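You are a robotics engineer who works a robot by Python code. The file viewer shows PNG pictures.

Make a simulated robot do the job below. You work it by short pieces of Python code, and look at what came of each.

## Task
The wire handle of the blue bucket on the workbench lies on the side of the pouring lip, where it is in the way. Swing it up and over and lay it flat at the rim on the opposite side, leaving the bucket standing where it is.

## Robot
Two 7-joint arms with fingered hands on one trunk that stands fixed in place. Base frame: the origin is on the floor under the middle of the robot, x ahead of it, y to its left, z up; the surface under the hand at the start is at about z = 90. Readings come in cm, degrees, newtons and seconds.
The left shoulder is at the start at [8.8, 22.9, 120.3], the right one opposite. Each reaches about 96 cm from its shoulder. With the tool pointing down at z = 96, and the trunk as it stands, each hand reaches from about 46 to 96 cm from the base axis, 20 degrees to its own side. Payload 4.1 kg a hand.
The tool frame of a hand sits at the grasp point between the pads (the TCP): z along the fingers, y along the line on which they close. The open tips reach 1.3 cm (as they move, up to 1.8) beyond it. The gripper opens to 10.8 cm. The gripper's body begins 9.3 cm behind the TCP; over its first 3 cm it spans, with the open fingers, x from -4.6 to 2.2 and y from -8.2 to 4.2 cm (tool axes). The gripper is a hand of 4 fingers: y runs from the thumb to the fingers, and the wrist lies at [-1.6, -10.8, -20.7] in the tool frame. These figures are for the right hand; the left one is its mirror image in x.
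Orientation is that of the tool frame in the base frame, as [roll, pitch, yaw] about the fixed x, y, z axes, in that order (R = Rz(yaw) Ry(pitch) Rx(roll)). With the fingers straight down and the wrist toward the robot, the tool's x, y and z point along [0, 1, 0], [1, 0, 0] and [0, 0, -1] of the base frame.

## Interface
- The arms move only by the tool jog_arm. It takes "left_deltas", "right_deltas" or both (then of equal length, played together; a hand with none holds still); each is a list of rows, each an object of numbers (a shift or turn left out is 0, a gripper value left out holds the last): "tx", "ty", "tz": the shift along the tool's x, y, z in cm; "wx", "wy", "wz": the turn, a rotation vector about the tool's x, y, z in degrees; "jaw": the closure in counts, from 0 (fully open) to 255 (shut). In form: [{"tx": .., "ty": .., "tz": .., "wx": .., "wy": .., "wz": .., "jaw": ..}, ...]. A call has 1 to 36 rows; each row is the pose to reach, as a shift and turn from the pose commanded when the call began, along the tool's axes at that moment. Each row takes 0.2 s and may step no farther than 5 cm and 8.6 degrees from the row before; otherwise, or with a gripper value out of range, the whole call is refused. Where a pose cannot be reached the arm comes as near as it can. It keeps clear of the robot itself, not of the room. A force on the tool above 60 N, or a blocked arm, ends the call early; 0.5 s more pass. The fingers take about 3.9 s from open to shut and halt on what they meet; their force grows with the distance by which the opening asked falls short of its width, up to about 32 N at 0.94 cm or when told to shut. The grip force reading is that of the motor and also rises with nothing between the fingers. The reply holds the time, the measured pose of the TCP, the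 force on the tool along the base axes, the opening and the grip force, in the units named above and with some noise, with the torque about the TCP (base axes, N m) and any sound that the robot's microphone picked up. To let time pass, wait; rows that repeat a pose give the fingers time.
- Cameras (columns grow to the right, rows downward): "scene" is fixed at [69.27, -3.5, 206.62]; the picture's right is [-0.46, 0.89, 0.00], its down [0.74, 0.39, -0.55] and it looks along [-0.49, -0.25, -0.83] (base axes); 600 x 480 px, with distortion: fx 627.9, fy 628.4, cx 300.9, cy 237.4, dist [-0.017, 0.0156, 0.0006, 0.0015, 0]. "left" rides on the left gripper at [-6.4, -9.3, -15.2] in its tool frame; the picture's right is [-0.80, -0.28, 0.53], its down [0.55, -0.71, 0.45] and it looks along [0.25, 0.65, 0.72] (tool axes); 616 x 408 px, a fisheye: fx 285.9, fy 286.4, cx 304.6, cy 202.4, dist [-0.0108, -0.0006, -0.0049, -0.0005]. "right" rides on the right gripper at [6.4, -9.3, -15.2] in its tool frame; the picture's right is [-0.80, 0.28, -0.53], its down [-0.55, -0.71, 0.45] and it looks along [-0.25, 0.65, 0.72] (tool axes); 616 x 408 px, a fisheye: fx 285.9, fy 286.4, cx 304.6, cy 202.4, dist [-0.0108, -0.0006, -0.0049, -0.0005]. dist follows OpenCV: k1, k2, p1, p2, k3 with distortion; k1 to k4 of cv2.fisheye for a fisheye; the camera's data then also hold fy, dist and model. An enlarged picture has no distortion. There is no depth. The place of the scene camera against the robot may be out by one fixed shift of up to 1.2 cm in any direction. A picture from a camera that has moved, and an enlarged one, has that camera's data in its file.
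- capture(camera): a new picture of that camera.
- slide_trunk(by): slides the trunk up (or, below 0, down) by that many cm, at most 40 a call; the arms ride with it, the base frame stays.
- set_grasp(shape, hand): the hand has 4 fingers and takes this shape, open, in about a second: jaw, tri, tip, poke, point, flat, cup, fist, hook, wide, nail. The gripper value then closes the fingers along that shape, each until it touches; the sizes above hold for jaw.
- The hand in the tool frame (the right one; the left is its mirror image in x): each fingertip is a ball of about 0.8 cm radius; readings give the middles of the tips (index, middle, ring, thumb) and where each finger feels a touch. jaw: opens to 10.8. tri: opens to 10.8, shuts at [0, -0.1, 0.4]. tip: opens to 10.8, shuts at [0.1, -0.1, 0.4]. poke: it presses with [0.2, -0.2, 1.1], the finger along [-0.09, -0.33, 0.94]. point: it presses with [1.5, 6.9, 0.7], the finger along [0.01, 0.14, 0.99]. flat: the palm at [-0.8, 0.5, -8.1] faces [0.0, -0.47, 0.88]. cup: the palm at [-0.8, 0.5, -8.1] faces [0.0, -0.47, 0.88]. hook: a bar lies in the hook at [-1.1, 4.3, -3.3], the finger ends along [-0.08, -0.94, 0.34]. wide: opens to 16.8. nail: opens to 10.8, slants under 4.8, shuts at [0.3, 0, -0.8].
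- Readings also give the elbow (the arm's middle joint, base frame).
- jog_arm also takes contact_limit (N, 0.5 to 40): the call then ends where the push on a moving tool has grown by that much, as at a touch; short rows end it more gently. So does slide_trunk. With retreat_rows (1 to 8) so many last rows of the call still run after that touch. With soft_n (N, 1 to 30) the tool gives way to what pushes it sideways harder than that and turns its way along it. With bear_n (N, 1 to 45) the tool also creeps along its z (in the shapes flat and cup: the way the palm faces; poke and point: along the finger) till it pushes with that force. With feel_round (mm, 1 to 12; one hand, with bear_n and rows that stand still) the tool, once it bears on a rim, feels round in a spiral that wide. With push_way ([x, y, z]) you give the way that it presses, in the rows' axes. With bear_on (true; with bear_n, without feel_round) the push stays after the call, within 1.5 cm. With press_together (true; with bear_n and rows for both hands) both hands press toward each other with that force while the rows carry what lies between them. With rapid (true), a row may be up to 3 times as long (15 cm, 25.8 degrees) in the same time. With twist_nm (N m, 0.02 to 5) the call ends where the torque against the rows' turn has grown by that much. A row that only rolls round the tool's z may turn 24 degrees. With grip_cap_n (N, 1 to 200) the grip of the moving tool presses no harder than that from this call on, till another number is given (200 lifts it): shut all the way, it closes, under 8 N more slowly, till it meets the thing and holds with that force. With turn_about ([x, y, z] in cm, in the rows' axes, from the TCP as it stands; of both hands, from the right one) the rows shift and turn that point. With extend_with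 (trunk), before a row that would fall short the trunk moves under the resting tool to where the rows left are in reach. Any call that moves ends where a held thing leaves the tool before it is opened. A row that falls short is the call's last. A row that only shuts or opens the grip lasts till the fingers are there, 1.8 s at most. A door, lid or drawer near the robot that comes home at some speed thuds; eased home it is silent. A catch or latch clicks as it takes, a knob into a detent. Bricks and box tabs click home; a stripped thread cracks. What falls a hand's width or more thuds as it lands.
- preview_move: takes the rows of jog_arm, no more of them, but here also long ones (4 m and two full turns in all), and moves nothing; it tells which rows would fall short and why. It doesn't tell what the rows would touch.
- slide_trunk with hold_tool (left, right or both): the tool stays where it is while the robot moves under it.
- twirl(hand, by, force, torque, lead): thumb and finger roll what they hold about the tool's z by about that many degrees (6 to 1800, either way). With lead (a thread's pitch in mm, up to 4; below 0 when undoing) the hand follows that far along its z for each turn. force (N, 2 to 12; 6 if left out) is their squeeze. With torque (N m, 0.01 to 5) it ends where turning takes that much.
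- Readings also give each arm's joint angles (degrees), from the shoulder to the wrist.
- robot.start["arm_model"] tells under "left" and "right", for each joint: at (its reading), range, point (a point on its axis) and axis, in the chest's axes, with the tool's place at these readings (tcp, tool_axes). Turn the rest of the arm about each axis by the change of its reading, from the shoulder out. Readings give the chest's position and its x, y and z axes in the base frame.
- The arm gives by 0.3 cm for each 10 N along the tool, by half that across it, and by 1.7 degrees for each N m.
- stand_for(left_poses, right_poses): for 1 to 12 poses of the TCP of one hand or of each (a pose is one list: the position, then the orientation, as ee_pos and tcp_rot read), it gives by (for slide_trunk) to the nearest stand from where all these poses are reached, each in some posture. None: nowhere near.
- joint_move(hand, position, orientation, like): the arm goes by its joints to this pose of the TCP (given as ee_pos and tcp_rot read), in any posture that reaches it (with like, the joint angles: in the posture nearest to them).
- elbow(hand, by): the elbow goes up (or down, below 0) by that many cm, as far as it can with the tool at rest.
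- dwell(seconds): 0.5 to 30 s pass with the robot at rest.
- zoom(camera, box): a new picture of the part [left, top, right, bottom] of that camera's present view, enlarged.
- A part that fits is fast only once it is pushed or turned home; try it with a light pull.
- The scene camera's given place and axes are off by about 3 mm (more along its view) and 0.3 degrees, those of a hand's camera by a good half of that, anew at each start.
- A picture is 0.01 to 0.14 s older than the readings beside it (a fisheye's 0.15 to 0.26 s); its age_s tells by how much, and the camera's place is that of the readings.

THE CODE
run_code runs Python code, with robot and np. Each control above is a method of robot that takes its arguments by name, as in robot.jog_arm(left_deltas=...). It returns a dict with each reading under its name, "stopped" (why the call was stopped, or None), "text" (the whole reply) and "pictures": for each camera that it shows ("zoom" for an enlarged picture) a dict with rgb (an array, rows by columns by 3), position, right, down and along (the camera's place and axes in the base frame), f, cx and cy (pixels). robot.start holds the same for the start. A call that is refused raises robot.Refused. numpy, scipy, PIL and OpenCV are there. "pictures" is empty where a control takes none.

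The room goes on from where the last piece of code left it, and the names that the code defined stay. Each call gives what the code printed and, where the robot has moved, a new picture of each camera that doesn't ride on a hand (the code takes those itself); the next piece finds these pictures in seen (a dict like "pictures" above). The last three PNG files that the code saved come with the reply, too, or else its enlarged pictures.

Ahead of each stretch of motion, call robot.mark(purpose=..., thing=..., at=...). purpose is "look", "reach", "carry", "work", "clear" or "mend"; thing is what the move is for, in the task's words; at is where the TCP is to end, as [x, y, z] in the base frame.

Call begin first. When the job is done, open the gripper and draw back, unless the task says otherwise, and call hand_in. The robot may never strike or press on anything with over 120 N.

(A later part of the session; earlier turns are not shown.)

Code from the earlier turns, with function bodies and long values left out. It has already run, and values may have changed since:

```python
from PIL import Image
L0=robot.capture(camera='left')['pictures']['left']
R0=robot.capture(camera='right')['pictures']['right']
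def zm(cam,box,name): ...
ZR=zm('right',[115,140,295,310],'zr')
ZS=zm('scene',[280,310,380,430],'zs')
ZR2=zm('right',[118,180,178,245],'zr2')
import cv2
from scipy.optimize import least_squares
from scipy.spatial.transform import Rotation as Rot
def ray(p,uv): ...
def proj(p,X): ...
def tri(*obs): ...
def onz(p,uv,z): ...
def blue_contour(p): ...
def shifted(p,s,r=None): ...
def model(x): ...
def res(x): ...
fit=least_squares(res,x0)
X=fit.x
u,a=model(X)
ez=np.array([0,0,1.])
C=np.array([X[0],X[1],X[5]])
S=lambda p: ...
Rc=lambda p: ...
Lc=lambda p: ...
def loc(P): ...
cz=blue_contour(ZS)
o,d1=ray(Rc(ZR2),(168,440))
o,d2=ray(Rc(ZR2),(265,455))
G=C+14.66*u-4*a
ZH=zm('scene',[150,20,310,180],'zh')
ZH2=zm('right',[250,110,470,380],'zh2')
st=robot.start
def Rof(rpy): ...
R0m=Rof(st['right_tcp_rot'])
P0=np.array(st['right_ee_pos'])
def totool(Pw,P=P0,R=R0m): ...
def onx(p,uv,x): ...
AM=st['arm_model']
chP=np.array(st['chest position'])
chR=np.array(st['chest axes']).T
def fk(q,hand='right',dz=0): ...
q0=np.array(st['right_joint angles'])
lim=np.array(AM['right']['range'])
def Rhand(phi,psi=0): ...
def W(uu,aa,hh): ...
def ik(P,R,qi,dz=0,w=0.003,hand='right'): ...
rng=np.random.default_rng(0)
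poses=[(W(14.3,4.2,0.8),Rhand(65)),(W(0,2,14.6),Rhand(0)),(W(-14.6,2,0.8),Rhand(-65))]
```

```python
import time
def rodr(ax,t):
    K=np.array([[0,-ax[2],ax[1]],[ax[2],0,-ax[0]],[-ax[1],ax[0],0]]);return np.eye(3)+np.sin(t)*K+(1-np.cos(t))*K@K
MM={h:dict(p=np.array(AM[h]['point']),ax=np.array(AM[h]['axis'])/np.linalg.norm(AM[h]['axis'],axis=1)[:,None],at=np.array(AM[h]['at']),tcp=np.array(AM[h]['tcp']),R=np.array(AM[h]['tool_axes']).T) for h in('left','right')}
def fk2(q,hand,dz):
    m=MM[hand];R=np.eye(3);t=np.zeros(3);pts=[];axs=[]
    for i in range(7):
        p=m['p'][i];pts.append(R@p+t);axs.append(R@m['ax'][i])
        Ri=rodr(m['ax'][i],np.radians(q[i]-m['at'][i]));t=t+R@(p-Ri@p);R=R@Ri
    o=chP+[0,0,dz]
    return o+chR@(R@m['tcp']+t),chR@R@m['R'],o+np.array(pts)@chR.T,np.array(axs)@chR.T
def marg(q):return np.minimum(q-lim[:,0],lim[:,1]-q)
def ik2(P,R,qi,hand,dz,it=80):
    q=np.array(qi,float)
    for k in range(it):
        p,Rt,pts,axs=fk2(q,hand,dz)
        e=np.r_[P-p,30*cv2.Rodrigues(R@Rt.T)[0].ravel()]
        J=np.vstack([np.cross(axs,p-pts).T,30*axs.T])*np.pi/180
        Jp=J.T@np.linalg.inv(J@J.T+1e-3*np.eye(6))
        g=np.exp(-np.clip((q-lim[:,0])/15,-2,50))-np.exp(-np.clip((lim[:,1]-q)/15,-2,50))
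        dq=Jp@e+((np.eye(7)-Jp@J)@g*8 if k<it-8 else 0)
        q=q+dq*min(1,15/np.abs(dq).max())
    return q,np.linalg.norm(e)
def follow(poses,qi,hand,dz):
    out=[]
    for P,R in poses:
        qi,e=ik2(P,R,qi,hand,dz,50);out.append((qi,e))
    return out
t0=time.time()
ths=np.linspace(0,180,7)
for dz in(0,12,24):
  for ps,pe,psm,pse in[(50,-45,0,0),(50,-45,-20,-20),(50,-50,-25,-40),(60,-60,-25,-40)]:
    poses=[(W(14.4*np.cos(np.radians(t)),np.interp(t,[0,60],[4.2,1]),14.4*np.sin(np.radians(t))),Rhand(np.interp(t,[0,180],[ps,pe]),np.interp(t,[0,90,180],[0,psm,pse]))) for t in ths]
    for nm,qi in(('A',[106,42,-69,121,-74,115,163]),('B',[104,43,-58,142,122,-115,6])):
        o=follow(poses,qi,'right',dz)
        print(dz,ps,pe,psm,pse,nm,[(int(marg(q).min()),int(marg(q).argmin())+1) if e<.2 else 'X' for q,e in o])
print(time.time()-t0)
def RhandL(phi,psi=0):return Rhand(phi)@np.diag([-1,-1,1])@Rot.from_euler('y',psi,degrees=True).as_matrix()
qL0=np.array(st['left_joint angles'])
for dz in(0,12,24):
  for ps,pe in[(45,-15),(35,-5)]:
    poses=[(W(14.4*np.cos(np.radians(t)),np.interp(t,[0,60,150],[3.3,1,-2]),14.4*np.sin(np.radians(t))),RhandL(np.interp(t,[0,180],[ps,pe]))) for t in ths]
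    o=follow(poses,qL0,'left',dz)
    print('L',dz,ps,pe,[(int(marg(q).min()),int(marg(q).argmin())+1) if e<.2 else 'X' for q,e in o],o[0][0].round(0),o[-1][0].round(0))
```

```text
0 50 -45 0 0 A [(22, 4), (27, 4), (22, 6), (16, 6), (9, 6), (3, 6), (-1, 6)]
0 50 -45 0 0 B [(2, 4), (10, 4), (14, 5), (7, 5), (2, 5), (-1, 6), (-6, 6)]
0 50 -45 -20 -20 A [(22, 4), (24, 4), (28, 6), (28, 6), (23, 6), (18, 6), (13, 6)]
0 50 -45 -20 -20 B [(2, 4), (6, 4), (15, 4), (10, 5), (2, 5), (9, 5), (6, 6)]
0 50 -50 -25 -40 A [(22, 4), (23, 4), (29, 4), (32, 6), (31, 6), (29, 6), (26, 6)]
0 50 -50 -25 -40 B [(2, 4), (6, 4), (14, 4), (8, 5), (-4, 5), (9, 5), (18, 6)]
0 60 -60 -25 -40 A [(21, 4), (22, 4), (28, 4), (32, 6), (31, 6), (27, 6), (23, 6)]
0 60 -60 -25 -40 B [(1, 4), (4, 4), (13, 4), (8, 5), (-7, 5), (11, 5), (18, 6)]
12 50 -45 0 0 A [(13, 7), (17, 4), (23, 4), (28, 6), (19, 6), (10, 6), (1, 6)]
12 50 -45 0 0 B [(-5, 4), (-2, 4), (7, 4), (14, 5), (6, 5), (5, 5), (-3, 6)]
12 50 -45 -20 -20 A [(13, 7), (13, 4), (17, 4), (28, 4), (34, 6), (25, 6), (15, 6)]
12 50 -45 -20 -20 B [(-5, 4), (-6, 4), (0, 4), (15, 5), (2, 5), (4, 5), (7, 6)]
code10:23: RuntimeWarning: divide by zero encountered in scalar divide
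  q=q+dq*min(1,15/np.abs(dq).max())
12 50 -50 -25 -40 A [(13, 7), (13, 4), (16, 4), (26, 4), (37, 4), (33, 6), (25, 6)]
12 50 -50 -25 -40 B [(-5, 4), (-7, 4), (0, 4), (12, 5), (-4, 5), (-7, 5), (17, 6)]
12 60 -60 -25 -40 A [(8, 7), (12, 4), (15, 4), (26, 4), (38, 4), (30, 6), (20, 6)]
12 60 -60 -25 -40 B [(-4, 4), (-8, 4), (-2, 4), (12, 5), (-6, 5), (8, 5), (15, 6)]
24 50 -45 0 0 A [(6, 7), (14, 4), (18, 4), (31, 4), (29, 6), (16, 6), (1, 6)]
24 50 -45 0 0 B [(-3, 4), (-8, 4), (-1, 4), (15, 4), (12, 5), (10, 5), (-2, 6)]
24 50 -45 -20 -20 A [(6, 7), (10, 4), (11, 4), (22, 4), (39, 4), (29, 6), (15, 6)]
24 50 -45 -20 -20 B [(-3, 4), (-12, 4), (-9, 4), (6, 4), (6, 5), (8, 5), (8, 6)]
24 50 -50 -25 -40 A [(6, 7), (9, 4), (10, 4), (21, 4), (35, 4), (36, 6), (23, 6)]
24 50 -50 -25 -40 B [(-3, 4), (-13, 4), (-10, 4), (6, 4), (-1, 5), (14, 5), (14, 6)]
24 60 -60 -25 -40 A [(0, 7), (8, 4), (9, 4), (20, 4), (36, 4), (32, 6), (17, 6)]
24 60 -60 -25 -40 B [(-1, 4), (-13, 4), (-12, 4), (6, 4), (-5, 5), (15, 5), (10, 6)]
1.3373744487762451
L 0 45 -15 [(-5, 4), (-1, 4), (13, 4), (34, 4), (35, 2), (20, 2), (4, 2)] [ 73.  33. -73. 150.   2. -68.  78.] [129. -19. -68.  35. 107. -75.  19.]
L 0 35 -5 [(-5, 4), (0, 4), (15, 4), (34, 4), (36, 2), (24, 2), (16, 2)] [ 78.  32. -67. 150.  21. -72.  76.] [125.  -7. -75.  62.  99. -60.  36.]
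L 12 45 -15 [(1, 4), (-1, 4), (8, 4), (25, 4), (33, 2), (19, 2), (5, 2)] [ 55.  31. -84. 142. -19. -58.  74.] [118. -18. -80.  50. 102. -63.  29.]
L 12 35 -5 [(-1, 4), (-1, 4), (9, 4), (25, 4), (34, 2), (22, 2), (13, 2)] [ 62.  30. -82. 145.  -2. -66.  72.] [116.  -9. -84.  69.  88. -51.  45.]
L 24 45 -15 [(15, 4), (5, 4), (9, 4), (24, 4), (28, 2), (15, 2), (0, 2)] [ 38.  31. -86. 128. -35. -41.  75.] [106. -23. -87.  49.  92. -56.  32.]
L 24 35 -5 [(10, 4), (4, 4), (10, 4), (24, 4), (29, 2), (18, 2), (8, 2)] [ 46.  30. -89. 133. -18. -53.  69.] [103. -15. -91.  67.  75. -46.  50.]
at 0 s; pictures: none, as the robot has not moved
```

```python
import warnings;warnings.simplefilter('ignore')
for dz in(-15,0,24):
  for ps,pe,ps0 in[(45,-70,0),(30,-70,0),(35,-70,-20),(35,-70,15)]:
    poses=[(W(14.4*np.cos(np.radians(t)),np.interp(t,[0,60],[3.3,1]),14.4*np.sin(np.radians(t))),RhandL(np.interp(t,[0,180],[ps,pe]),np.interp(t,[0,90,180],[ps0,15,25]))) for t in ths]
    o=follow(poses[::-1],q0,'right',dz)[::-1]
    print('Rthumb',dz,ps,pe,ps0,[(int(marg(q).min()),int(marg(q).argmin())+1) if e<.2 else 'X' for q,e in o],o[0][0].round(0),fk2(o[0][0],'right',dz)[2][[3,5]].round(0).tolist(),o[-1][0].round(0))
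poses=[(W(14.4*np.cos(np.radians(t)),np.interp(t,[0,60],[4.2,1]),14.4*np.sin(np.radians(t))),Rhand(np.interp(t,[0,180],[55,-55]),np.interp(t,[0,90,180],[0,-20,-30]))) for t in ths]
for qi in([106,42,-69,121,-74,115,163],[-30,135,60,110,-40,80,120]):
    for q,e in follow(poses,qi,'right',0):print(q.round(0),round(e,2),fk2(q,'right',0)[2][[3,5]].round(0).tolist())
print(fk2(qL0,'left',0)[2])
```

```text
Rthumb -15 45 -70 0 [(-30, 2), (-16, 2), (-5, 2), (3, 2), (9, 2), (15, 2), (21, 2)] [-20. 177.  71. 113. -78. 125. -49.] [[20.0, -23.0, 138.0], [26.0, 4.0, 121.0]] [ -15.  125.   11.   77.  -19.   92. -104.]
Rthumb -15 30 -70 0 [(-23, 2), (-12, 2), (-3, 2), (3, 2), (9, 2), (15, 2), (21, 2)] [-19. 171.  70. 110. -72. 118. -53.] [[19.0, -28.0, 138.0], [27.0, 2.0, 126.0]] [ -15.  125.   11.   77.  -19.   92. -104.]
Rthumb -15 35 -70 -20 [(-32, 2), (-18, 2), (-6, 2), (3, 2), (9, 2), (15, 2), (21, 2)] [-24. 179.  65. 101. -70. 129. -64.] [[22.0, -23.0, 137.0], [33.0, 6.0, 124.0]] [ -15.  125.   11.   77.  -19.   92. -104.]
Rthumb -15 35 -70 15 [(-21, 2), (-9, 2), (-1, 2), (3, 2), (9, 2), (15, 2), (21, 2)] [-15. 168.  73. 120. -77. 114. -43.] [[17.0, -29.0, 139.0], [22.0, 0.0, 124.0]] [ -15.  125.   11.   77.  -19.   92. -104.]
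Rthumb 0 45 -70 0 [(13, 6), (10, 6), (8, 6), (7, 6), (11, 6), (21, 6), (31, 6)] [ 153.   15. -121.  127.  -68.  102.  -15.] [[27.0, -9.0, 151.0], [26.0, 4.0, 121.0]] [ 29. 103. -30.  90. -41.  83. -97.]
Rthumb 0 30 -70 0 [(15, 6), (12, 6), (9, 6), (8, 6), (11, 6), (21, 6), (31, 6)] [ 150.   28. -116.  128.  -69.   99.  -20.] [[28.0, -18.0, 153.0], [27.0, 2.0, 126.0]] [ 29. 103. -30.  90. -41.  83. -97.]
Rthumb 0 35 -70 -20 [(11, 6), (9, 6), (7, 6), (8, 6), (11, 6), (21, 6), (31, 6)] [ 150.   20. -126.  117.  -59.  104.  -37.] [[29.0, -13.0, 151.0], [33.0, 6.0, 124.0]] [ 29. 103. -30.  90. -41.  83. -97.]
Rthumb 0 35 -70 15 [(7, 4), (9, 4), (9, 6), (8, 6), (11, 6), (21, 6), (31, 6)] [ 152.   24. -113.  136.  -76.   98.   -2.] [[27.0, -14.0, 153.0], [22.0, 0.0, 124.0]] [ 29. 103. -30.  90. -41.  83. -97.]
Rthumb 24 45 -70 0 [(13, 2), (11, 4), (0, 4), (4, 4), (22, 4), (39, 6), (29, 6)] [ 116.   -9. -131.  113.  -76.  101.   12.] [[40.0, -1.0, 151.0], [26.0, 4.0, 121.0]] [  5.  69.  -4.  86. -75.  86. -99.]
Rthumb 24 30 -70 0 [(21, 3), (7, 4), (0, 4), (8, 4), (25, 4), (39, 6), (29, 6)] [ 118.    2. -125.  120.  -82.   93.   11.] [[42.0, -6.0, 155.0], [27.0, 2.0, 126.0]] [  5.  69.  -4.  86. -75.  86. -99.]
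Rthumb 24 35 -70 -20 [(16, 6), (16, 4), (3, 4), (7, 4), (24, 4), (39, 6), (29, 6)] [ 115.    1. -129.  107.  -69.   98.  -11.] [[42.0, -7.0, 153.0], [33.0, 6.0, 124.0]] [  5.  69.  -4.  86. -75.  86. -99.]
Rthumb 24 35 -70 15 [(15, 2), (3, 4), (-3, 4), (7, 4), (24, 4), (39, 6), (29, 6)] [ 117.   -8. -127.  124.  -88.   97.   30.] [[40.0, -1.0, 152.0], [22.0, 0.0, 124.0]] [  5.  69.  -4.  86. -75.  86. -99.]
[128.  52. -98. 122. -64.  85. 148.] 0.0 [[35.0, -35.0, 145.0], [35.0, -4.0, 135.0]]
[127.  72. -90. 120. -53.  84. 130.] 0.0 [[28.0, -46.0, 143.0], [35.0, -14.0, 144.0]]
[119.  88. -82. 114. -41.  86. 111.] 0.0 [[22.0, -54.0, 138.0], [37.0, -27.0, 149.0]]
[106.  99. -80. 104. -28.  86.  91.] 0.0 [[17.0, -58.0, 134.0], [42.0, -41.0, 148.0]]
[ 92. 102. -82.  94. -13.  89.  73.] 0.0 [[15.0, -59.0, 131.0], [47.0, -53.0, 142.0]]
[ 76. 101. -85.  87.   3.  93.  58.] 0.0 [[16.0, -60.0, 128.0], [50.0, -61.0, 130.0]]
[ 58.  96. -84.  86.  18.  97.  47.] 0.0 [[18.0, -61.0, 124.0], [50.0, -65.0, 116.0]]
[-44. 163.  74. 115. -59.  83. 139.] 0.0 [[29.0, -35.0, 145.0], [35.0, -4.0, 135.0]]
[-34. 146.  67. 113. -44.  79. 117.] 0.0 [[21.0, -44.0, 146.0], [35.0, -14.0, 144.0]]
[-28. 132.  57. 107. -31.  81.  98.] 0.0 [[16.0, -52.0, 142.0], [37.0, -27.0, 149.0]]
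[-26. 123.  44.  98. -18.  83.  80.] 0.0 [[13.0, -55.0, 138.0], [42.0, -41.0, 148.0]]
[-28. 122.  28.  90.  -1.  89.  62.] 0.0 [[14.0, -56.0, 136.0], [47.0, -53.0, 142.0]]
[-42. 126.  17.  84.  20.  97.  42.] 0.0 [[17.0, -56.0, 136.0], [50.0, -61.0, 130.0]]
[-65. 134.  14.  82.  39. 110.  27.] 0.0 [[23.0, -54.0, 133.0], [50.0, -65.0, 116.0]]
[[  6.92  16.56 117.01]
 [  8.71  22.92 120.27]
 [ 17.99  23.17 127.03]
 [ 38.88  20.94 143.96]
 [ 43.59  14.45 151.53]
 [ 52.35   1.22 168.7 ]
 [ 55.68   1.22 164.31]]
at 0 s; pictures: none, as the robot has not moved
```

```python
print('cabinet foot',onz(L0,(471,287),90),onz(R0,(184,155),90))
print('cabinet handle',tri((L0,(412,265)),(R0,(210,30))))
print('wall foot',onz(L0,(495,135),90),onz(R0,(305,155),90),onz(R0,(398,375),90))
print('blocks',tri((L0,(530,228)),(Rc(ZR),(523,158))))
Ppre=W(18.5,4.2,6);Rpre=Rhand(55)
qpre,e=ik2(Ppre,Rpre,[128,52,-98,122,-64,85,148],'right',0)
print(Ppre,qpre,e,Rot.from_matrix(Rpre).as_euler('xyz',degrees=True))
tips0=np.array(st['right_fingertips'])
for s in np.linspace(0,1,21):
    q=q0+(qpre-q0)*s;p,R,pts,_=fk2(q,'right',0)
    T=p+tips0@R.T
    l=np.array([loc(t) for t in T]);dr=np.hypot(np.hypot(l[:,0],l[:,1])-15,l[:,2]-1.7)
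    d=Ppre-P0;d/=np.linalg.norm(d)
    print(round(s,2),p.round(0),'off',round(np.linalg.norm(np.cross(p-P0,d)),1),'rim',dr.min().round(1),'elbow',pts[3].round(0),'wrist',pts[5].round(0))
```

```text
cabinet foot [ 66.6 -13.3  90. ] [68.01 -9.91 90.  ]
cabinet handle (array([ 64.35,  -5.37, 134.99]), [0.08, 0.08])
wall foot [ 98.79 -46.58  90.  ] [101.98 -45.99  90.  ] [  35.64 -113.11   90.  ]
blocks (array([ 68.34, -32.66, 100.39]), [1.69, 1.69])
[ 36.18 -10.6  119.87] [ 139.98   49.2  -100.92  116.54  -52.96   85.05  143.8 ] 3.6230712748823524e-14 [-125.      0.   -152.74]
0.0 [ 22. -34. 149.] off 0.5 rim 33.3 elbow [ -2. -51. 143.] wrist [ 12. -36. 170.]
0.05 [ 24. -35. 148.] off 1.6 rim 31.7 elbow [ -1. -53. 141.] wrist [ 13. -40. 168.]
0.1 [ 26. -36. 147.] off 3.7 rim 29.5 elbow [  0. -55. 139.] wrist [ 15. -43. 166.]
0.15 [ 28. -36. 146.] off 5.8 rim 27.2 elbow [  2. -56. 137.] wrist [ 17. -45. 164.]
0.2 [ 31. -36. 145.] off 8.0 rim 25.1 elbow [  4. -58. 135.] wrist [ 19. -46. 163.]
0.25 [ 34. -36. 144.] off 10.0 rim 23.2 elbow [  7. -59. 134.] wrist [ 22. -47. 161.]
0.3 [ 36. -34. 143.] off 11.9 rim 21.8 elbow [  9. -59. 133.] wrist [ 25. -47. 159.]
0.35 [ 39. -33. 141.] off 13.4 rim 21.1 elbow [ 12. -59. 132.] wrist [ 28. -46. 158.]
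0.4 [ 41. -31. 140.] off 14.7 rim 21.3 elbow [ 15. -59. 132.] wrist [ 31. -44. 156.]
0.45 [ 43. -28. 138.] off 15.4 rim 20.8 elbow [ 18. -58. 132.] wrist [ 34. -41. 155.]
0.5 [ 45. -25. 137.] off 15.7 rim 19.1 elbow [ 21. -57. 132.] wrist [ 36. -38. 155.]
0.55 [ 46. -23. 135.] off 15.5 rim 16.5 elbow [ 24. -56. 133.] wrist [ 38. -34. 154.]
0.6 [ 46. -20. 133.] off 14.8 rim 13.7 elbow [ 26. -54. 134.] wrist [ 39. -30. 153.]
0.65 [ 46. -17. 131.] off 13.7 rim 11.4 elbow [ 28. -52. 136.] wrist [ 39. -25. 152.]
0.7 [ 45. -15. 129.] off 12.2 rim 9.2 elbow [ 30. -50. 138.] wrist [ 39. -21. 151.]
0.75 [ 44. -13. 127.] off 10.4 rim 7.6 elbow [ 31. -47. 140.] wrist [ 39. -17. 150.]
0.8 [ 43. -12. 126.] off 8.4 rim 6.6 elbow [ 32. -45. 142.] wrist [ 38. -12. 149.]
0.85 [ 41. -11. 124.] off 6.3 rim 6.3 elbow [ 32. -42. 144.] wrist [ 37.  -9. 147.]
0.9 [ 39. -10. 122.] off 4.1 rim 6.5 elbow [ 32. -38. 146.] wrist [ 35.  -5. 145.]
0.95 [ 38. -10. 121.] off 2.0 rim 6.8 elbow [ 32. -35. 148.] wrist [ 34.  -3. 143.]
1.0 [ 36. -11. 120.] off 0.0 rim 6.9 elbow [ 31. -32. 150.] wrist [ 33.  -0. 141.]
at 0 s; pictures: none, as the robot has not moved
```

```python
def eul(R):return [float(v) for v in Rot.from_matrix(R).as_euler('xyz',degrees=True)]
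robot.mark(purpose='reach',thing='wire handle of the blue bucket',at=[float(v) for v in Ppre.round(1)])
r=robot.joint_move(hand='right',position=[float(v) for v in Ppre],orientation=eul(Rpre),like=[132,50,-94,117,-56,90,148])
print(r['text'])
R1=robot.capture(camera='right')['pictures']['right'];Image.fromarray(R1['rgb']).save('r1.png')
g=proj(R1,W(14.6,0,0))[0];print(g)
ZA=zm('right',[int(g[0]-90),int(g[1]-90),int(g[0]+90),int(g[1]+90)],'za')
```

```text
Traceback (most recent call last):
  File "code13", line 4, in <module>
    r=robot.joint_move(hand='right',position=[float(v) for v in Ppre],orientation=eul(Rpre),like=[132,50,-94,117,-56,90,148])
Refused: it found no way there; nothing moved
at 0 s; pictures: scene
```

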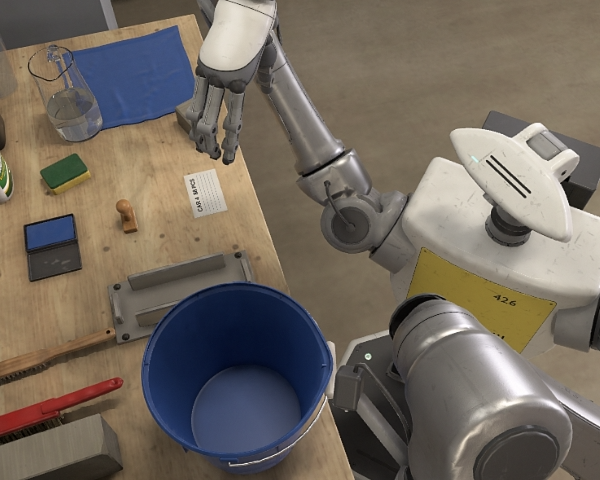

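```python
def rows_from(poses,Pc,Rc_):
    rows=[]
    for ps in poses:
        P,R=ps[0],ps[1]
        t=Rc_.T@(P-Pc);w=np.degrees(Rot.from_matrix(Rc_.T@R).as_rotvec())
        d=dict(tx=t[0],ty=t[1],tz=t[2],wx=w[0],wy=w[1],wz=w[2])
        d={k:round(float(v),3) for k,v in d.items()}
        if len(ps)>2 and ps[2] is not None:d['jaw']=int(round(ps[2]))
        rows.append(d)
    return rows
def Rz(d):return Rot.from_euler('z',d,degrees=True).as_matrix()
tot=360-117.16
way=[(P0+(Ppre-P0)*s+np.array([10,-3,3])*np.sin(np.pi*s),Rz(tot*(1-s))@Rhand(55*s*s)) for s in np.linspace(0,1,17)[1:]]
swing=[(W(14.4*np.cos(np.radians(t)),np.interp(t,[0,60],[4.2,1]),14.4*np.sin(np.radians(t))),Rhand(np.interp(t,[0,180],[55,-55]),np.interp(t,[0,90,180],[0,-20,-30]))) for t in np.linspace(0,180,13)]
r=robot.preview_move(right_deltas=rows_from(way+swing,P0,R0m));print(r['text']);print(r.keys())
print(robot.stand_for(right_poses=[list(Ppre)+eul(Rpre)])['text'])
print(robot.stand_for(right_poses=[list(P)+eul(R) for P,R in swing[::2]])['text'])
for q,e in follow(way,q0,'right',0):print(q.round(0),fk2(q,'right',0)[2][[3,5]].round(0).tolist())
```

```text
right hand would fall short: row 4, 5, 6, 7, 8, 9, 10, 11, 12, 13, 14, 15, 16, 17, 18, 19, 20, 21, 22, 23, 24, 25, 26, 27, 28, 29 (row 4: joint 2, 6 at its end (1 is at the shoulder); short by 0.7 cm and 4.0 degrees; another posture of the arm reaches the last pose; with extend_with the robot looks for a place from which the rows are in reach)
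right fingertips at the last pose, as now bent (base frame): [[45.9, -37.7, 118.6], [47.6, -37.6, 119.3], [49.3, -37.9, 120.0], [50.6, -44.1, 109.2]]
dict_keys(['stopped', 'text', 'right hand would fall short', 'right fingertips at the last pose, as now bent (base frame)', 'pictures'])
by: 0.0
by: 0.0
[  35.  138.   23.   88.  -53.  109. -146.] [[-1.0, -49.0, 145.0], [15.0, -32.0, 169.0]]
[  28.  141.   25.   89.  -57.  109. -132.] [[-0.0, -47.0, 147.0], [18.0, -29.0, 167.0]]
[  20.  145.   29.   89.  -59.  111. -118.] [[2.0, -45.0, 149.0], [23.0, -26.0, 166.0]]
[  13.  149.   31.   88.  -59.  115. -104.] [[4.0, -42.0, 151.0], [27.0, -23.0, 165.0]]
[  5. 152.  32.  86. -57. 118. -90.] [[7.0, -40.0, 152.0], [32.0, -21.0, 164.0]]
[ -1. 154.  34.  83. -53. 121. -74.] [[10.0, -39.0, 152.0], [36.0, -20.0, 163.0]]
[ -7. 155.  35.  82. -47. 122. -57.] [[13.0, -38.0, 152.0], [39.0, -20.0, 162.0]]
[-12. 155.  38.  82. -41. 122. -37.] [[15.0, -39.0, 151.0], [41.0, -20.0, 160.0]]
[-17. 152.  44.  84. -36. 120. -15.] [[17.0, -40.0, 150.0], [42.0, -20.0, 159.0]]
[-21. 150.  50.  88. -33. 114.   7.] [[18.0, -42.0, 149.0], [42.0, -20.0, 157.0]]
[-25. 147.  56.  93. -32. 107.  28.] [[19.0, -43.0, 148.0], [41.0, -19.0, 155.0]]
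[-27. 146.  61.  99. -33.  98.  49.] [[19.0, -44.0, 147.0], [39.0, -17.0, 153.0]]
[-29. 147.  65. 105. -37.  91.  70.] [[20.0, -43.0, 147.0], [36.0, -14.0, 150.0]]
[-31. 151.  69. 109. -42.  86.  93.] [[22.0, -41.0, 148.0], [34.0, -10.0, 147.0]]
[-34. 158.  74. 110. -47.  85. 115.] [[24.0, -37.0, 148.0], [33.0, -5.0, 144.0]]
[-37. 166.  76. 109. -51.  88. 137.] [[27.0, -32.0, 148.0], [33.0, -0.0, 141.0]]
at 0 s; pictures: scene
```

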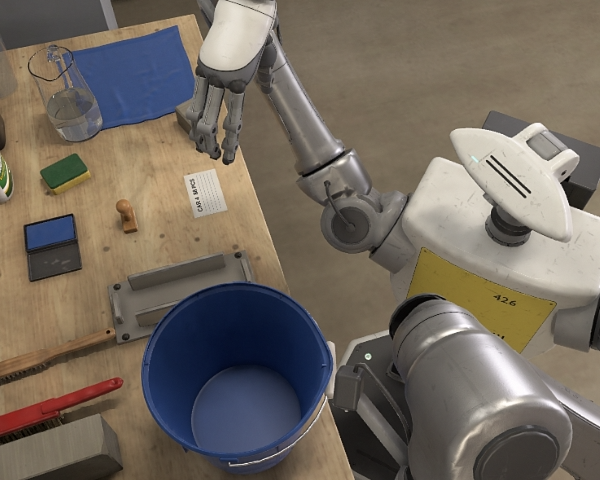

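```python
off=P0-fk2(q0,'right',0)[0]
def jpath(qa,qb,dip,n=20):
    out=[]
    for s in np.linspace(0,1,n+1)[1:]:
        q=qa+(qb-qa)*s+np.array(dip)*np.sin(np.pi*s)
        p,R,_,_=fk2(q,'right',0);out.append((p+off*(1-s),R))
    return out
qb,e=ik(Ppre,Rpre,np.array([122,48,-80,117,-60,100,155.]));print(qb,e)
for dip in([0]*7,[0,0,0,0,0,-20,0],[0,0,0,0,0,-40,0]):
    way=jpath(q0,qb,dip)
    r=robot.preview_move(right_deltas=rows_from(way+swing,P0,R0m));print(dip,r['text'].split('\n')[0])
```

```text
[122.62  47.36 -79.2  115.52 -60.43  99.56 154.28] 3.746484956396129e-05
[0, 0, 0, 0, 0, 0, 0] right hand would fall short: row 15, 16, 17, 18, 19, 20, 21, 22, 23, 24, 25, 26, 27, 28, 29, 30, 31, 32, 33 (row 15: joint 1, 7 at its end (1 is at the shoulder); short by 0.8 cm and 122.0 degrees; another posture of the arm reaches the last pose; with extend_with the robot looks for a place from which the rows are in reach)
[0, 0, 0, 0, 0, -20, 0] right hand would fall short: row 14, 15, 16, 17, 18, 19, 20, 21, 22, 23, 24, 25, 26, 27, 28, 29, 30, 31, 32, 33 (row 14: joint 1, 7 at its end (1 is at the shoulder); short by 1.3 cm and 126.0 degrees; another posture of the arm reaches the last pose; with extend_with the robot looks for a place from which the rows are in reach)
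[0, 0, 0, 0, 0, -40, 0] right hand would fall short: row 13, 14, 15, 16, 17, 18, 19, 20, 21, 22, 23, 24, 25, 26, 27, 28, 29, 30, 31, 32, 33 (row 13: joint 2 at its end (1 is at the shoulder); short by 3.7 cm and 243.0 degrees; another posture of the arm reaches the last pose; with extend_with the robot looks for a place from which the rows are in reach)
at 0 s; pictures: scene
```

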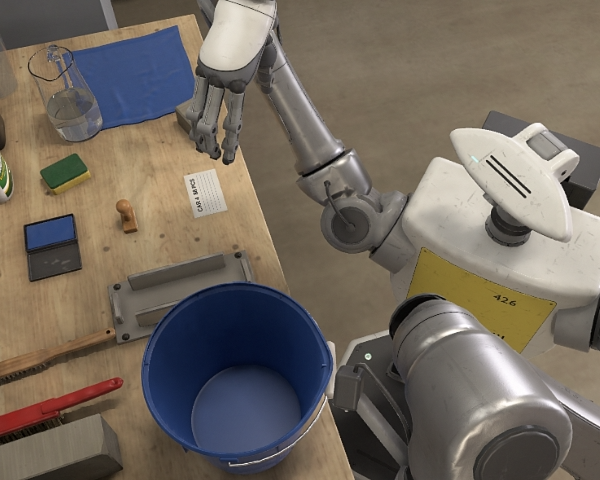

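```python
def rows_from(poses,Pc,Rc_):
    rows=[];qp=np.array([0,0,0,1.])
    for ps in poses:
        P,R=ps[0],ps[1]
        t=Rc_.T@(P-Pc);qq=Rot.from_matrix(Rc_.T@R).as_quat()
        if qq@qp<0:qq=-qq
        qp=qq;n=np.linalg.norm(qq[:3]);w=np.degrees(2*np.arctan2(n,qq[3]))*qq[:3]/max(n,1e-12)
        d=dict(tx=t[0],ty=t[1],tz=t[2],wx=w[0],wy=w[1],wz=w[2])
        d={k:round(float(v),3) for k,v in d.items()}
        if len(ps)>2 and ps[2] is not None:d['jaw']=int(round(ps[2]))
        rows.append(d)
    return rows
def pv(poses,Pc,Rc_):return robot.preview_move(right_deltas=rows_from(poses,Pc,Rc_))['text'].split('\n')[0].split('; with extend')[0]
for dip in([0]*7,[0,0,0,0,0,-20,0],[0,-25,0,0,0,-10,0],[20,-25,0,0,0,-10,0],[20,0,-30,0,0,-10,0]):
    way=jpath(q0,qb,dip)
    print(dip,pv(way+swing,P0,R0m))
```

```text
[0, 0, 0, 0, 0, 0, 0] right hand would fall short: row 17, 18, 19, 20, 21, 22, 23 (row 17: joint 2 at its end (1 is at the shoulder); short by 2.8 cm and 15.0 degrees; another posture of the arm reaches the last pose
[0, 0, 0, 0, 0, -20, 0] right hand would fall short: row 17, 18, 19, 20, 21, 22, 23 (row 17: joint 2 at its end (1 is at the shoulder); short by 3.1 cm and 18.0 degrees; another posture of the arm reaches the last pose
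[0, -25, 0, 0, 0, -10, 0] right hand would fall short: row 13, 14, 15, 16, 17, 18, 19, 20, 21, 22, 23 (row 13: joint 2 at its end (1 is at the shoulder); short by 1.3 cm and 5.0 degrees; another posture of the arm reaches the last pose
[20, -25, 0, 0, 0, -10, 0] right hand would fall short: row 13, 14, 15, 16, 17, 18, 19, 20, 21, 22, 23 (row 13: joint 2 at its end (1 is at the shoulder); short by 1.4 cm and 6.0 degrees; another posture of the arm reaches the last pose
[20, 0, -30, 0, 0, -10, 0] right hand would fall short: row 16, 17, 18, 19, 20, 21, 22, 23 (row 16: joint 2 at its end (1 is at the shoulder); short by 2.7 cm and 13.0 degrees; another posture of the arm reaches the last pose
at 0 s; pictures: scene
```

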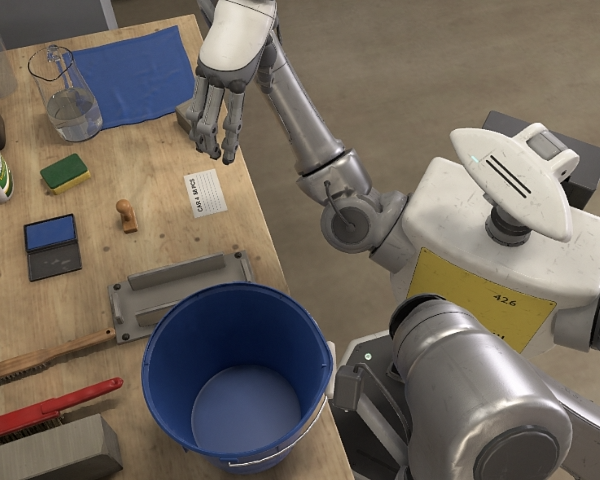

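```python
for dip in([0,-30,30,0,0,0,0],[-20,-30,30,0,0,0,0],[-30,-30,30,0,0,-20,0],[-30,-50,30,-20,0,-20,0],[-40,-20,0,0,0,0,0],[-20,0,0,0,0,0,0],[0,0,20,0,0,0,0],[-10,-10,10,-10,0,0,0]):
    way=jpath(q0,qb,dip)
    try:print(dip,way[9][0].round(0),pv(way+swing,P0,R0m))
    except robot.Refused as ex:print(dip,ex)
```

```text
[0, -30, 30, 0, 0, 0, 0] [ 38. -17. 145.] every row is in reach
[-20, -30, 30, 0, 0, 0, 0] [ 45. -21. 134.] every row is in reach
[-30, -30, 30, 0, 0, -20, 0] [ 51. -20. 134.] every row is in reach
[-30, -50, 30, -20, 0, -20, 0] [ 63. -19. 130.] every row is in reach
[-40, -20, 0, 0, 0, 0, 0] [ 46. -26. 104.] right hand would fall short: row 13, 14, 15, 16, 17, 18, 19, 20, 21, 22, 23 (row 13: joint 1, 2 at its end (1 is at the shoulder); short by 0.4 cm and 1.0 degrees; another posture of the arm reaches the last pose
[-20, 0, 0, 0, 0, 0, 0] [ 47. -33. 122.] right hand would fall short: row 17, 18, 19, 20, 21, 22, 23 (row 17: joint 2 at its end (1 is at the shoulder); short by 2.9 cm and 15.0 degrees; another posture of the arm reaches the last pose
[0, 0, 20, 0, 0, 0, 0] [ 38. -28. 145.] right hand would fall short: row 17, 18, 19, 20, 21, 22, 23 (row 17: joint 2 at its end (1 is at the shoulder); short by 1.2 cm and 4.0 degrees; another posture of the arm reaches the last pose
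[-10, -10, 10, -10, 0, 0, 0] [ 50. -29. 135.] every row is in reach
at 0 s; pictures: scene
```

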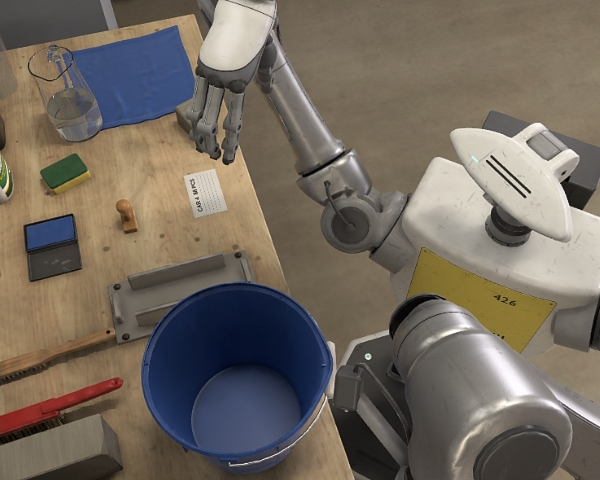

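```python
def resample(poses,Pc,Rc_,n):
    Ps=[Pc]+[p[0] for p in poses];Rs=[Rc_]+[p[1] for p in poses]
    d=[max(np.linalg.norm(Ps[i+1]-Ps[i])/5,np.degrees(Rot.from_matrix(Rs[i].T@Rs[i+1]).magnitude())/8.6) for i in range(len(poses))]
    cs=np.cumsum(d)
    idx=[int(np.argmin(abs(cs-cs[-1]*k/n))) for k in range(1,n+1)]
    return [poses[i] for i in idx],cs[-1]
cands={}
for dip in([-20,-30,30,0,0,0,0],[-15,-25,25,0,0,0,0],[-15,-20,22,-4,0,0,0],[-12,-15,18,-5,0,0,0],[-17,-25,30,-3,0,0,0]):
    way,Lr=resample(jpath(q0,qb,dip,1000),P0,R0m,36)
    rows=rows_from(way,P0,R0m)
    wv=np.array([[0,0,0]]+[[x['wx'],x['wy'],x['wz']] for x in rows])
    cl=[];xm=[]
    for p,R in way:
        T=p+tips0@R.T;l=np.array([loc(t) for t in T]);cl.append(np.hypot(np.hypot(l[:,0],l[:,1])-15,l[:,2]-1.7).min());xm.append(T[:,0].max())
    cands[tuple(dip)]=way
    print(dip,'len',round(Lr,1),'maxstep',np.linalg.norm(np.diff(wv,axis=0),axis=1).max().round(1),'rim',round(min(cl),1),'xmax',round(max(xm),1),pv(way,P0,R0m))
    print([p.round(0).tolist() for p,R in way[3::4]])
```

```text
[-20, -30, 30, 0, 0, 0, 0] len 35.5 maxstep 14.0 rim 6.9 xmax 47.9 every row is in reach
[[28.0, -36.0, 145.0], [34.0, -35.0, 142.0], [40.0, -32.0, 138.0], [44.0, -24.0, 135.0], [45.0, -14.0, 131.0], [42.0, -7.0, 127.0], [39.0, -5.0, 123.0], [37.0, -7.0, 121.0], [36.0, -11.0, 120.0]]
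[-15, -25, 25, 0, 0, 0, 0] len 34.4 maxstep 13.9 rim 6.9 xmax 47.8 every row is in reach
[[27.0, -36.0, 146.0], [33.0, -35.0, 143.0], [39.0, -31.0, 140.0], [44.0, -24.0, 136.0], [45.0, -15.0, 132.0], [43.0, -9.0, 128.0], [40.0, -7.0, 124.0], [38.0, -8.0, 121.0], [36.0, -11.0, 120.0]]
[-15, -20, 22, -4, 0, 0, 0] len 34.1 maxstep 14.2 rim 6.9 xmax 50.8 every row is in reach
[[27.0, -36.0, 147.0], [33.0, -36.0, 144.0], [39.0, -34.0, 141.0], [45.0, -28.0, 137.0], [47.0, -20.0, 133.0], [46.0, -12.0, 128.0], [42.0, -8.0, 124.0], [39.0, -8.0, 121.0], [36.0, -11.0, 120.0]]
[-12, -15, 18, -5, 0, 0, 0] len 33.4 maxstep 14.1 rim 6.9 xmax 51.5 every row is in reach
[[27.0, -36.0, 147.0], [32.0, -37.0, 145.0], [38.0, -35.0, 142.0], [44.0, -30.0, 139.0], [48.0, -22.0, 134.0], [47.0, -14.0, 130.0], [43.0, -10.0, 125.0], [39.0, -9.0, 122.0], [36.0, -11.0, 120.0]]
[-17, -25, 30, -3, 0, 0, 0] len 35.1 maxstep 14.5 rim 6.9 xmax 49.0 every row is in reach
[[27.0, -36.0, 147.0], [33.0, -36.0, 144.0], [39.0, -33.0, 142.0], [44.0, -27.0, 139.0], [46.0, -17.0, 135.0], [44.0, -9.0, 130.0], [41.0, -6.0, 125.0], [38.0, -8.0, 122.0], [36.0, -11.0, 120.0]]
at 0 s; pictures: scene
```

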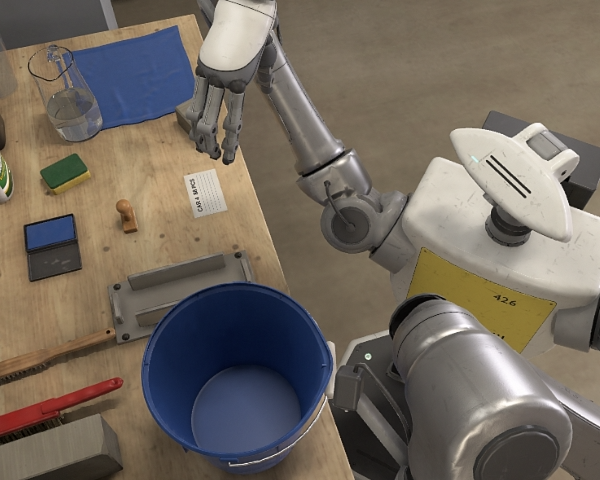

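```python
fine=jpath(q0,qb,[-15,-20,22,-4,0,0,0],1000)
cur={'P':P0.copy(),'R':R0m.copy()}
def go(poses,**kw):
    r=robot.jog_arm(right_deltas=rows_from(poses,cur['P'],cur['R']),**kw)
    cur['P'],cur['R']=np.array(poses[-1][0]),np.array(poses[-1][1]);cur['r']=r
    return r
def show(r):
    P=np.array(r['right_ee_pos']);R=Rof(r['right_tcp_rot'])
    print('stopped',r['stopped'],'t',r['t'],'err',P-cur['P'],np.degrees(Rot.from_matrix(cur['R'].T@R).as_rotvec()))
    print('tips (u,a,h)',np.array([loc(P+R@t) for t in np.array(r['right_fingertips'])]).round(2).tolist())
    print('\n'.join(l for l in r['text'].split('\n') if not l.startswith('left')))
robot.mark(purpose='reach',thing='wire handle of the blue bucket',at=[float(v) for v in Ppre.round(1)])
way,_=resample(fine,P0,R0m,36)
way=[(p,R,j) for (p,R),j in zip(way,np.interp(range(36),[8,30],[0,105]))]
try:
    r=go(way)
except robot.Refused as ex:
    print('refused',ex)
    way,_=resample(fine,P0,R0m,42)
    way=[(p,R,j) for (p,R),j in zip(way,np.interp(range(42),[21,38],[0,105]))]
    r=go(way[:21])
    t=pv(way[21:],cur['P'],cur['R']);print(t,r['right_joint angles'])
    if r['stopped'] is None and 'every row' in t:r=go(way[21:])
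show(r)
R1=robot.capture(camera='right')['pictures']['right'];Image.fromarray(R1['rgb']).save('r1.png')
g=proj(R1,W(14.6,0,0))[0];print(g)
ZA=zm('right',[int(g[0]-90),int(g[1]-90),int(g[0]+90),int(g[1]+90)],'za')
```

```text
stopped None t 8.4 err [-0.03  0.17  0.23] [ 0.1  -0.01  0.12]
tips (u,a,h) [[20.62, 3.34, 2.73], [20.55, 5.3, 2.8], [20.93, 6.96, 2.93], [16.16, 4.55, 9.36]]
t: 8.4
right_ee_pos: [36.15, -10.43, 120.1]
right_tcp_rot: [-124.9, 0.1, -152.8]
right_wrist_force: [0.5, -0.3, -0.5]
right_torque: [0.01, 0.04, -0.02]
right_gripper_width: 6.38
right_finger_force: 0.0
right_shape: jaw
right_fingertips: [[0.92, 3.99, 0.4], [-1.04, 3.9, 0.42], [-2.7, 4.01, 0.04], [-0.31, -4.0, 0.27]]
right_joint angles: [130.3, 48.3, -87.6, 116.3, -57.0, 93.4, 151.3]
right_elbow: [34.8, -32.59, 147.0]
right joints allow a turn about the tool's z of: [30.0, -120.0]
trunk travel left (down, up): [-67.7, 26.3]
chest position: [0.49, -0.13, 117.13]
chest axes: [[1.0, 0.0, -0.0039], [0.0, 1.0, 0.0005], [0.0039, -0.0005, 1.0]]
[228.71 233.66]
za (616, 616, 3) {'position': array([ 27.01,  -6.96, 136.43]), 'right': array([0.44, 0.9 , 0.08]), 'down': array([ 0.84, -0.44,  0.32]), 'along': array([ 0.32, -0.08, -0.94]), 'f': 804.2, 'cx': 575.7, 'cy': 196.3, 'age_s': 0.226}
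at 8 s; pictures: scene, r1.png, za.png
```

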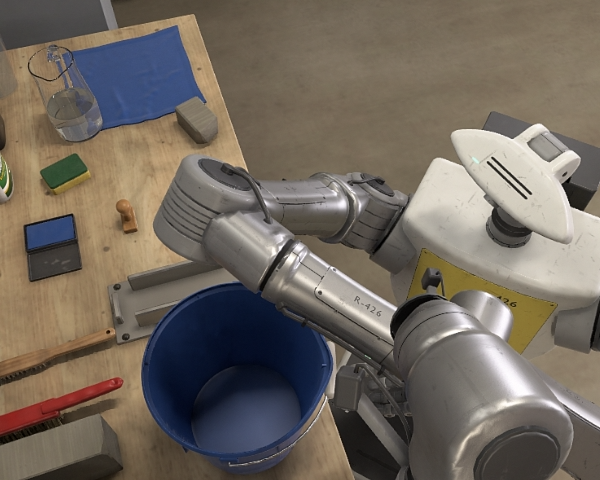

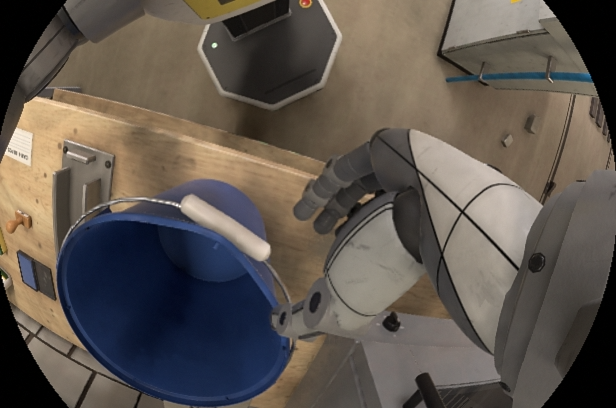

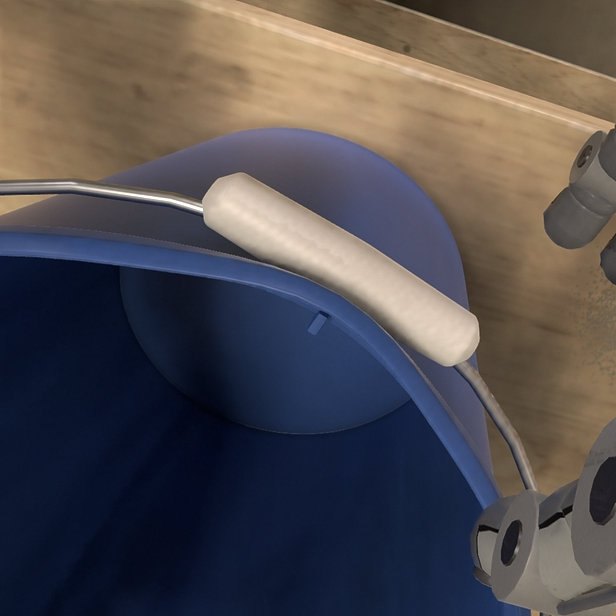

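```python
from PIL import ImageDraw
lipA=np.array([0,0.8,1.6,2.4,3.2,4.0,4.9,6,8]);lipR=np.array([15.05,14.99,14.87,14.72,14.54,14.39,14.26,14.16,14.12])
def rim_pts(n=240):
    out=[]
    for t in np.linspace(-np.pi,np.pi,n):
        rr=np.interp(abs(14.5*np.sin(t)),lipA,lipR) if np.cos(t)>0 else 14.12
        out.append([rr*np.cos(t),rr*np.sin(t),HR])
    return np.array(out)
HR=X[2]-X[5]
def overlay(p,th,r=None,name='ov',Rh=14.62):
    im=Image.fromarray(p['rgb']).copy();d=ImageDraw.Draw(im)
    for x,y in proj(p,[W(*l) for l in rim_pts()]):d.ellipse([x-1,y-1,x+1,y+1],fill='yellow')
    def ball(Pw,rad,c):
        v=Pw-p['position'];v/=np.linalg.norm(v);e1=np.cross(v,ez);e1/=np.linalg.norm(e1);e2=np.cross(v,e1)
        d.line([tuple(x) for x in proj(p,[Pw+rad*(np.cos(t)*e1+np.sin(t)*e2) for t in np.linspace(0,6.29,30)])],fill=c)
    c,s=np.cos(np.radians(th)),np.sin(np.radians(th))
    for aa in(-3.8,0,3.8):ball(W(Rh*c,aa,Rh*s),.92,'red')
    for x,y in proj(p,[W(14.7*np.cos(t)*c,14.76*np.sin(t),14.7*np.cos(t)*s) for t in np.linspace(-np.pi/2,np.pi/2,41)]):d.ellipse([x-1,y-1,x+1,y+1],fill='red')
    if r is not None:
        P=np.array(r['right_ee_pos']);R=Rof(r['right_tcp_rot'])
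        for t in np.array(r['right_fingertips']):ball(P+R@t,.8,'lime')
    im.save(name+'.png')
ZB=zm('right',[45,170,335,408],'zb')
overlay(ZA,-2.5,r,'ov1');overlay(ZB,-2.5,r,'ov2')
```

```text
zb (616, 616, 3) {'position': array([ 27.01,  -6.96, 136.43]), 'right': array([0.44, 0.9 , 0.08]), 'down': array([ 0.84, -0.44,  0.32]), 'along': array([ 0.32, -0.08, -0.94]), 'f': 266.7, 'cx': 571.8, 'cy': 43.8, 'age_s': 0.226}
at 8 s; pictures: zb.png, ov1.png, ov2.png
```

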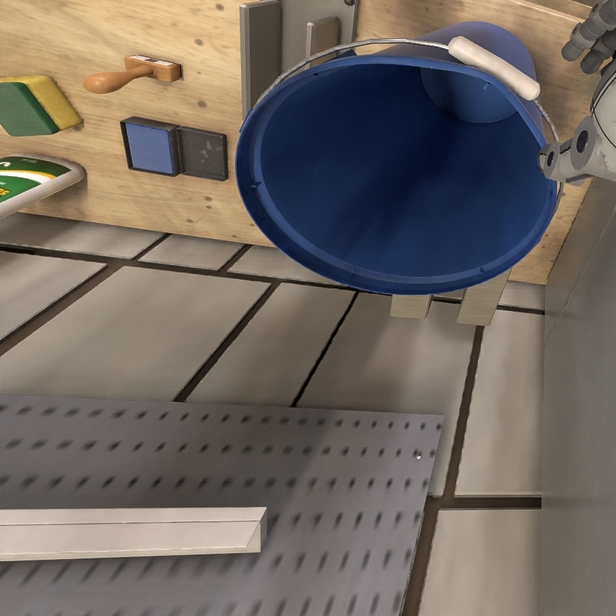

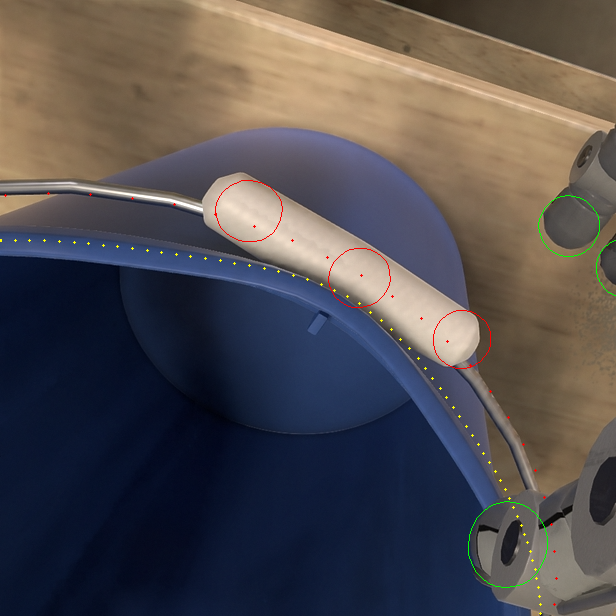

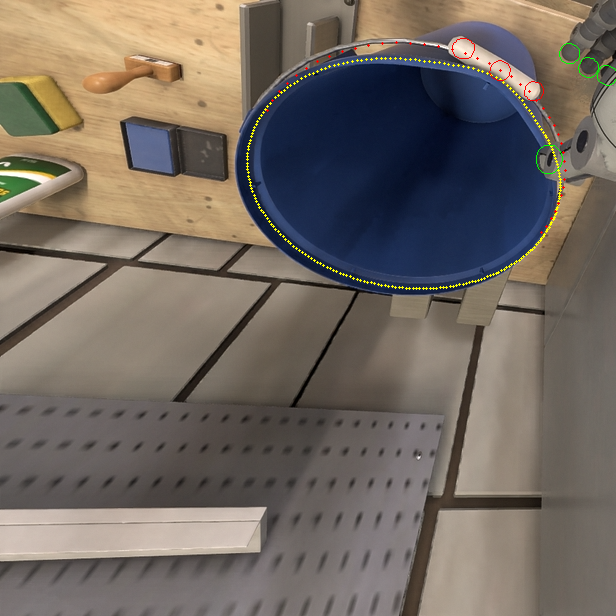

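```python
ZC=zm('right',[48,190,148,310],'zc')
ZD=zm('right',[90,320,290,408],'zd')
ZE=zm('right',[170,175,290,285],'ze')
```

```text
zc (616, 616, 3) {'position': array([ 27.01,  -6.96, 136.43]), 'right': array([0.44, 0.9 , 0.08]), 'down': array([ 0.84, -0.44,  0.32]), 'along': array([ 0.32, -0.08, -0.94]), 'f': 780.4, 'cx': 1094.3, 'cy': 103.0, 'age_s': 0.226}
zd (616, 616, 3) {'position': array([ 27.01,  -6.96, 136.43]), 'right': array([0.44, 0.9 , 0.08]), 'down': array([ 0.84, -0.44,  0.32]), 'along': array([ 0.32, -0.08, -0.94]), 'f': 497.9, 'cx': 642.8, 'cy': -108.3, 'age_s': 0.226}
ze (616, 616, 3) {'position': array([ 27.01,  -6.96, 136.43]), 'right': array([0.44, 0.9 , 0.08]), 'down': array([ 0.84, -0.44,  0.32]), 'along': array([ 0.32, -0.08, -0.94]), 'f': 1292.9, 'cx': 682.1, 'cy': 166.2, 'age_s': 0.226}
at 8 s; pictures: zc.png, zd.png, ze.png
```

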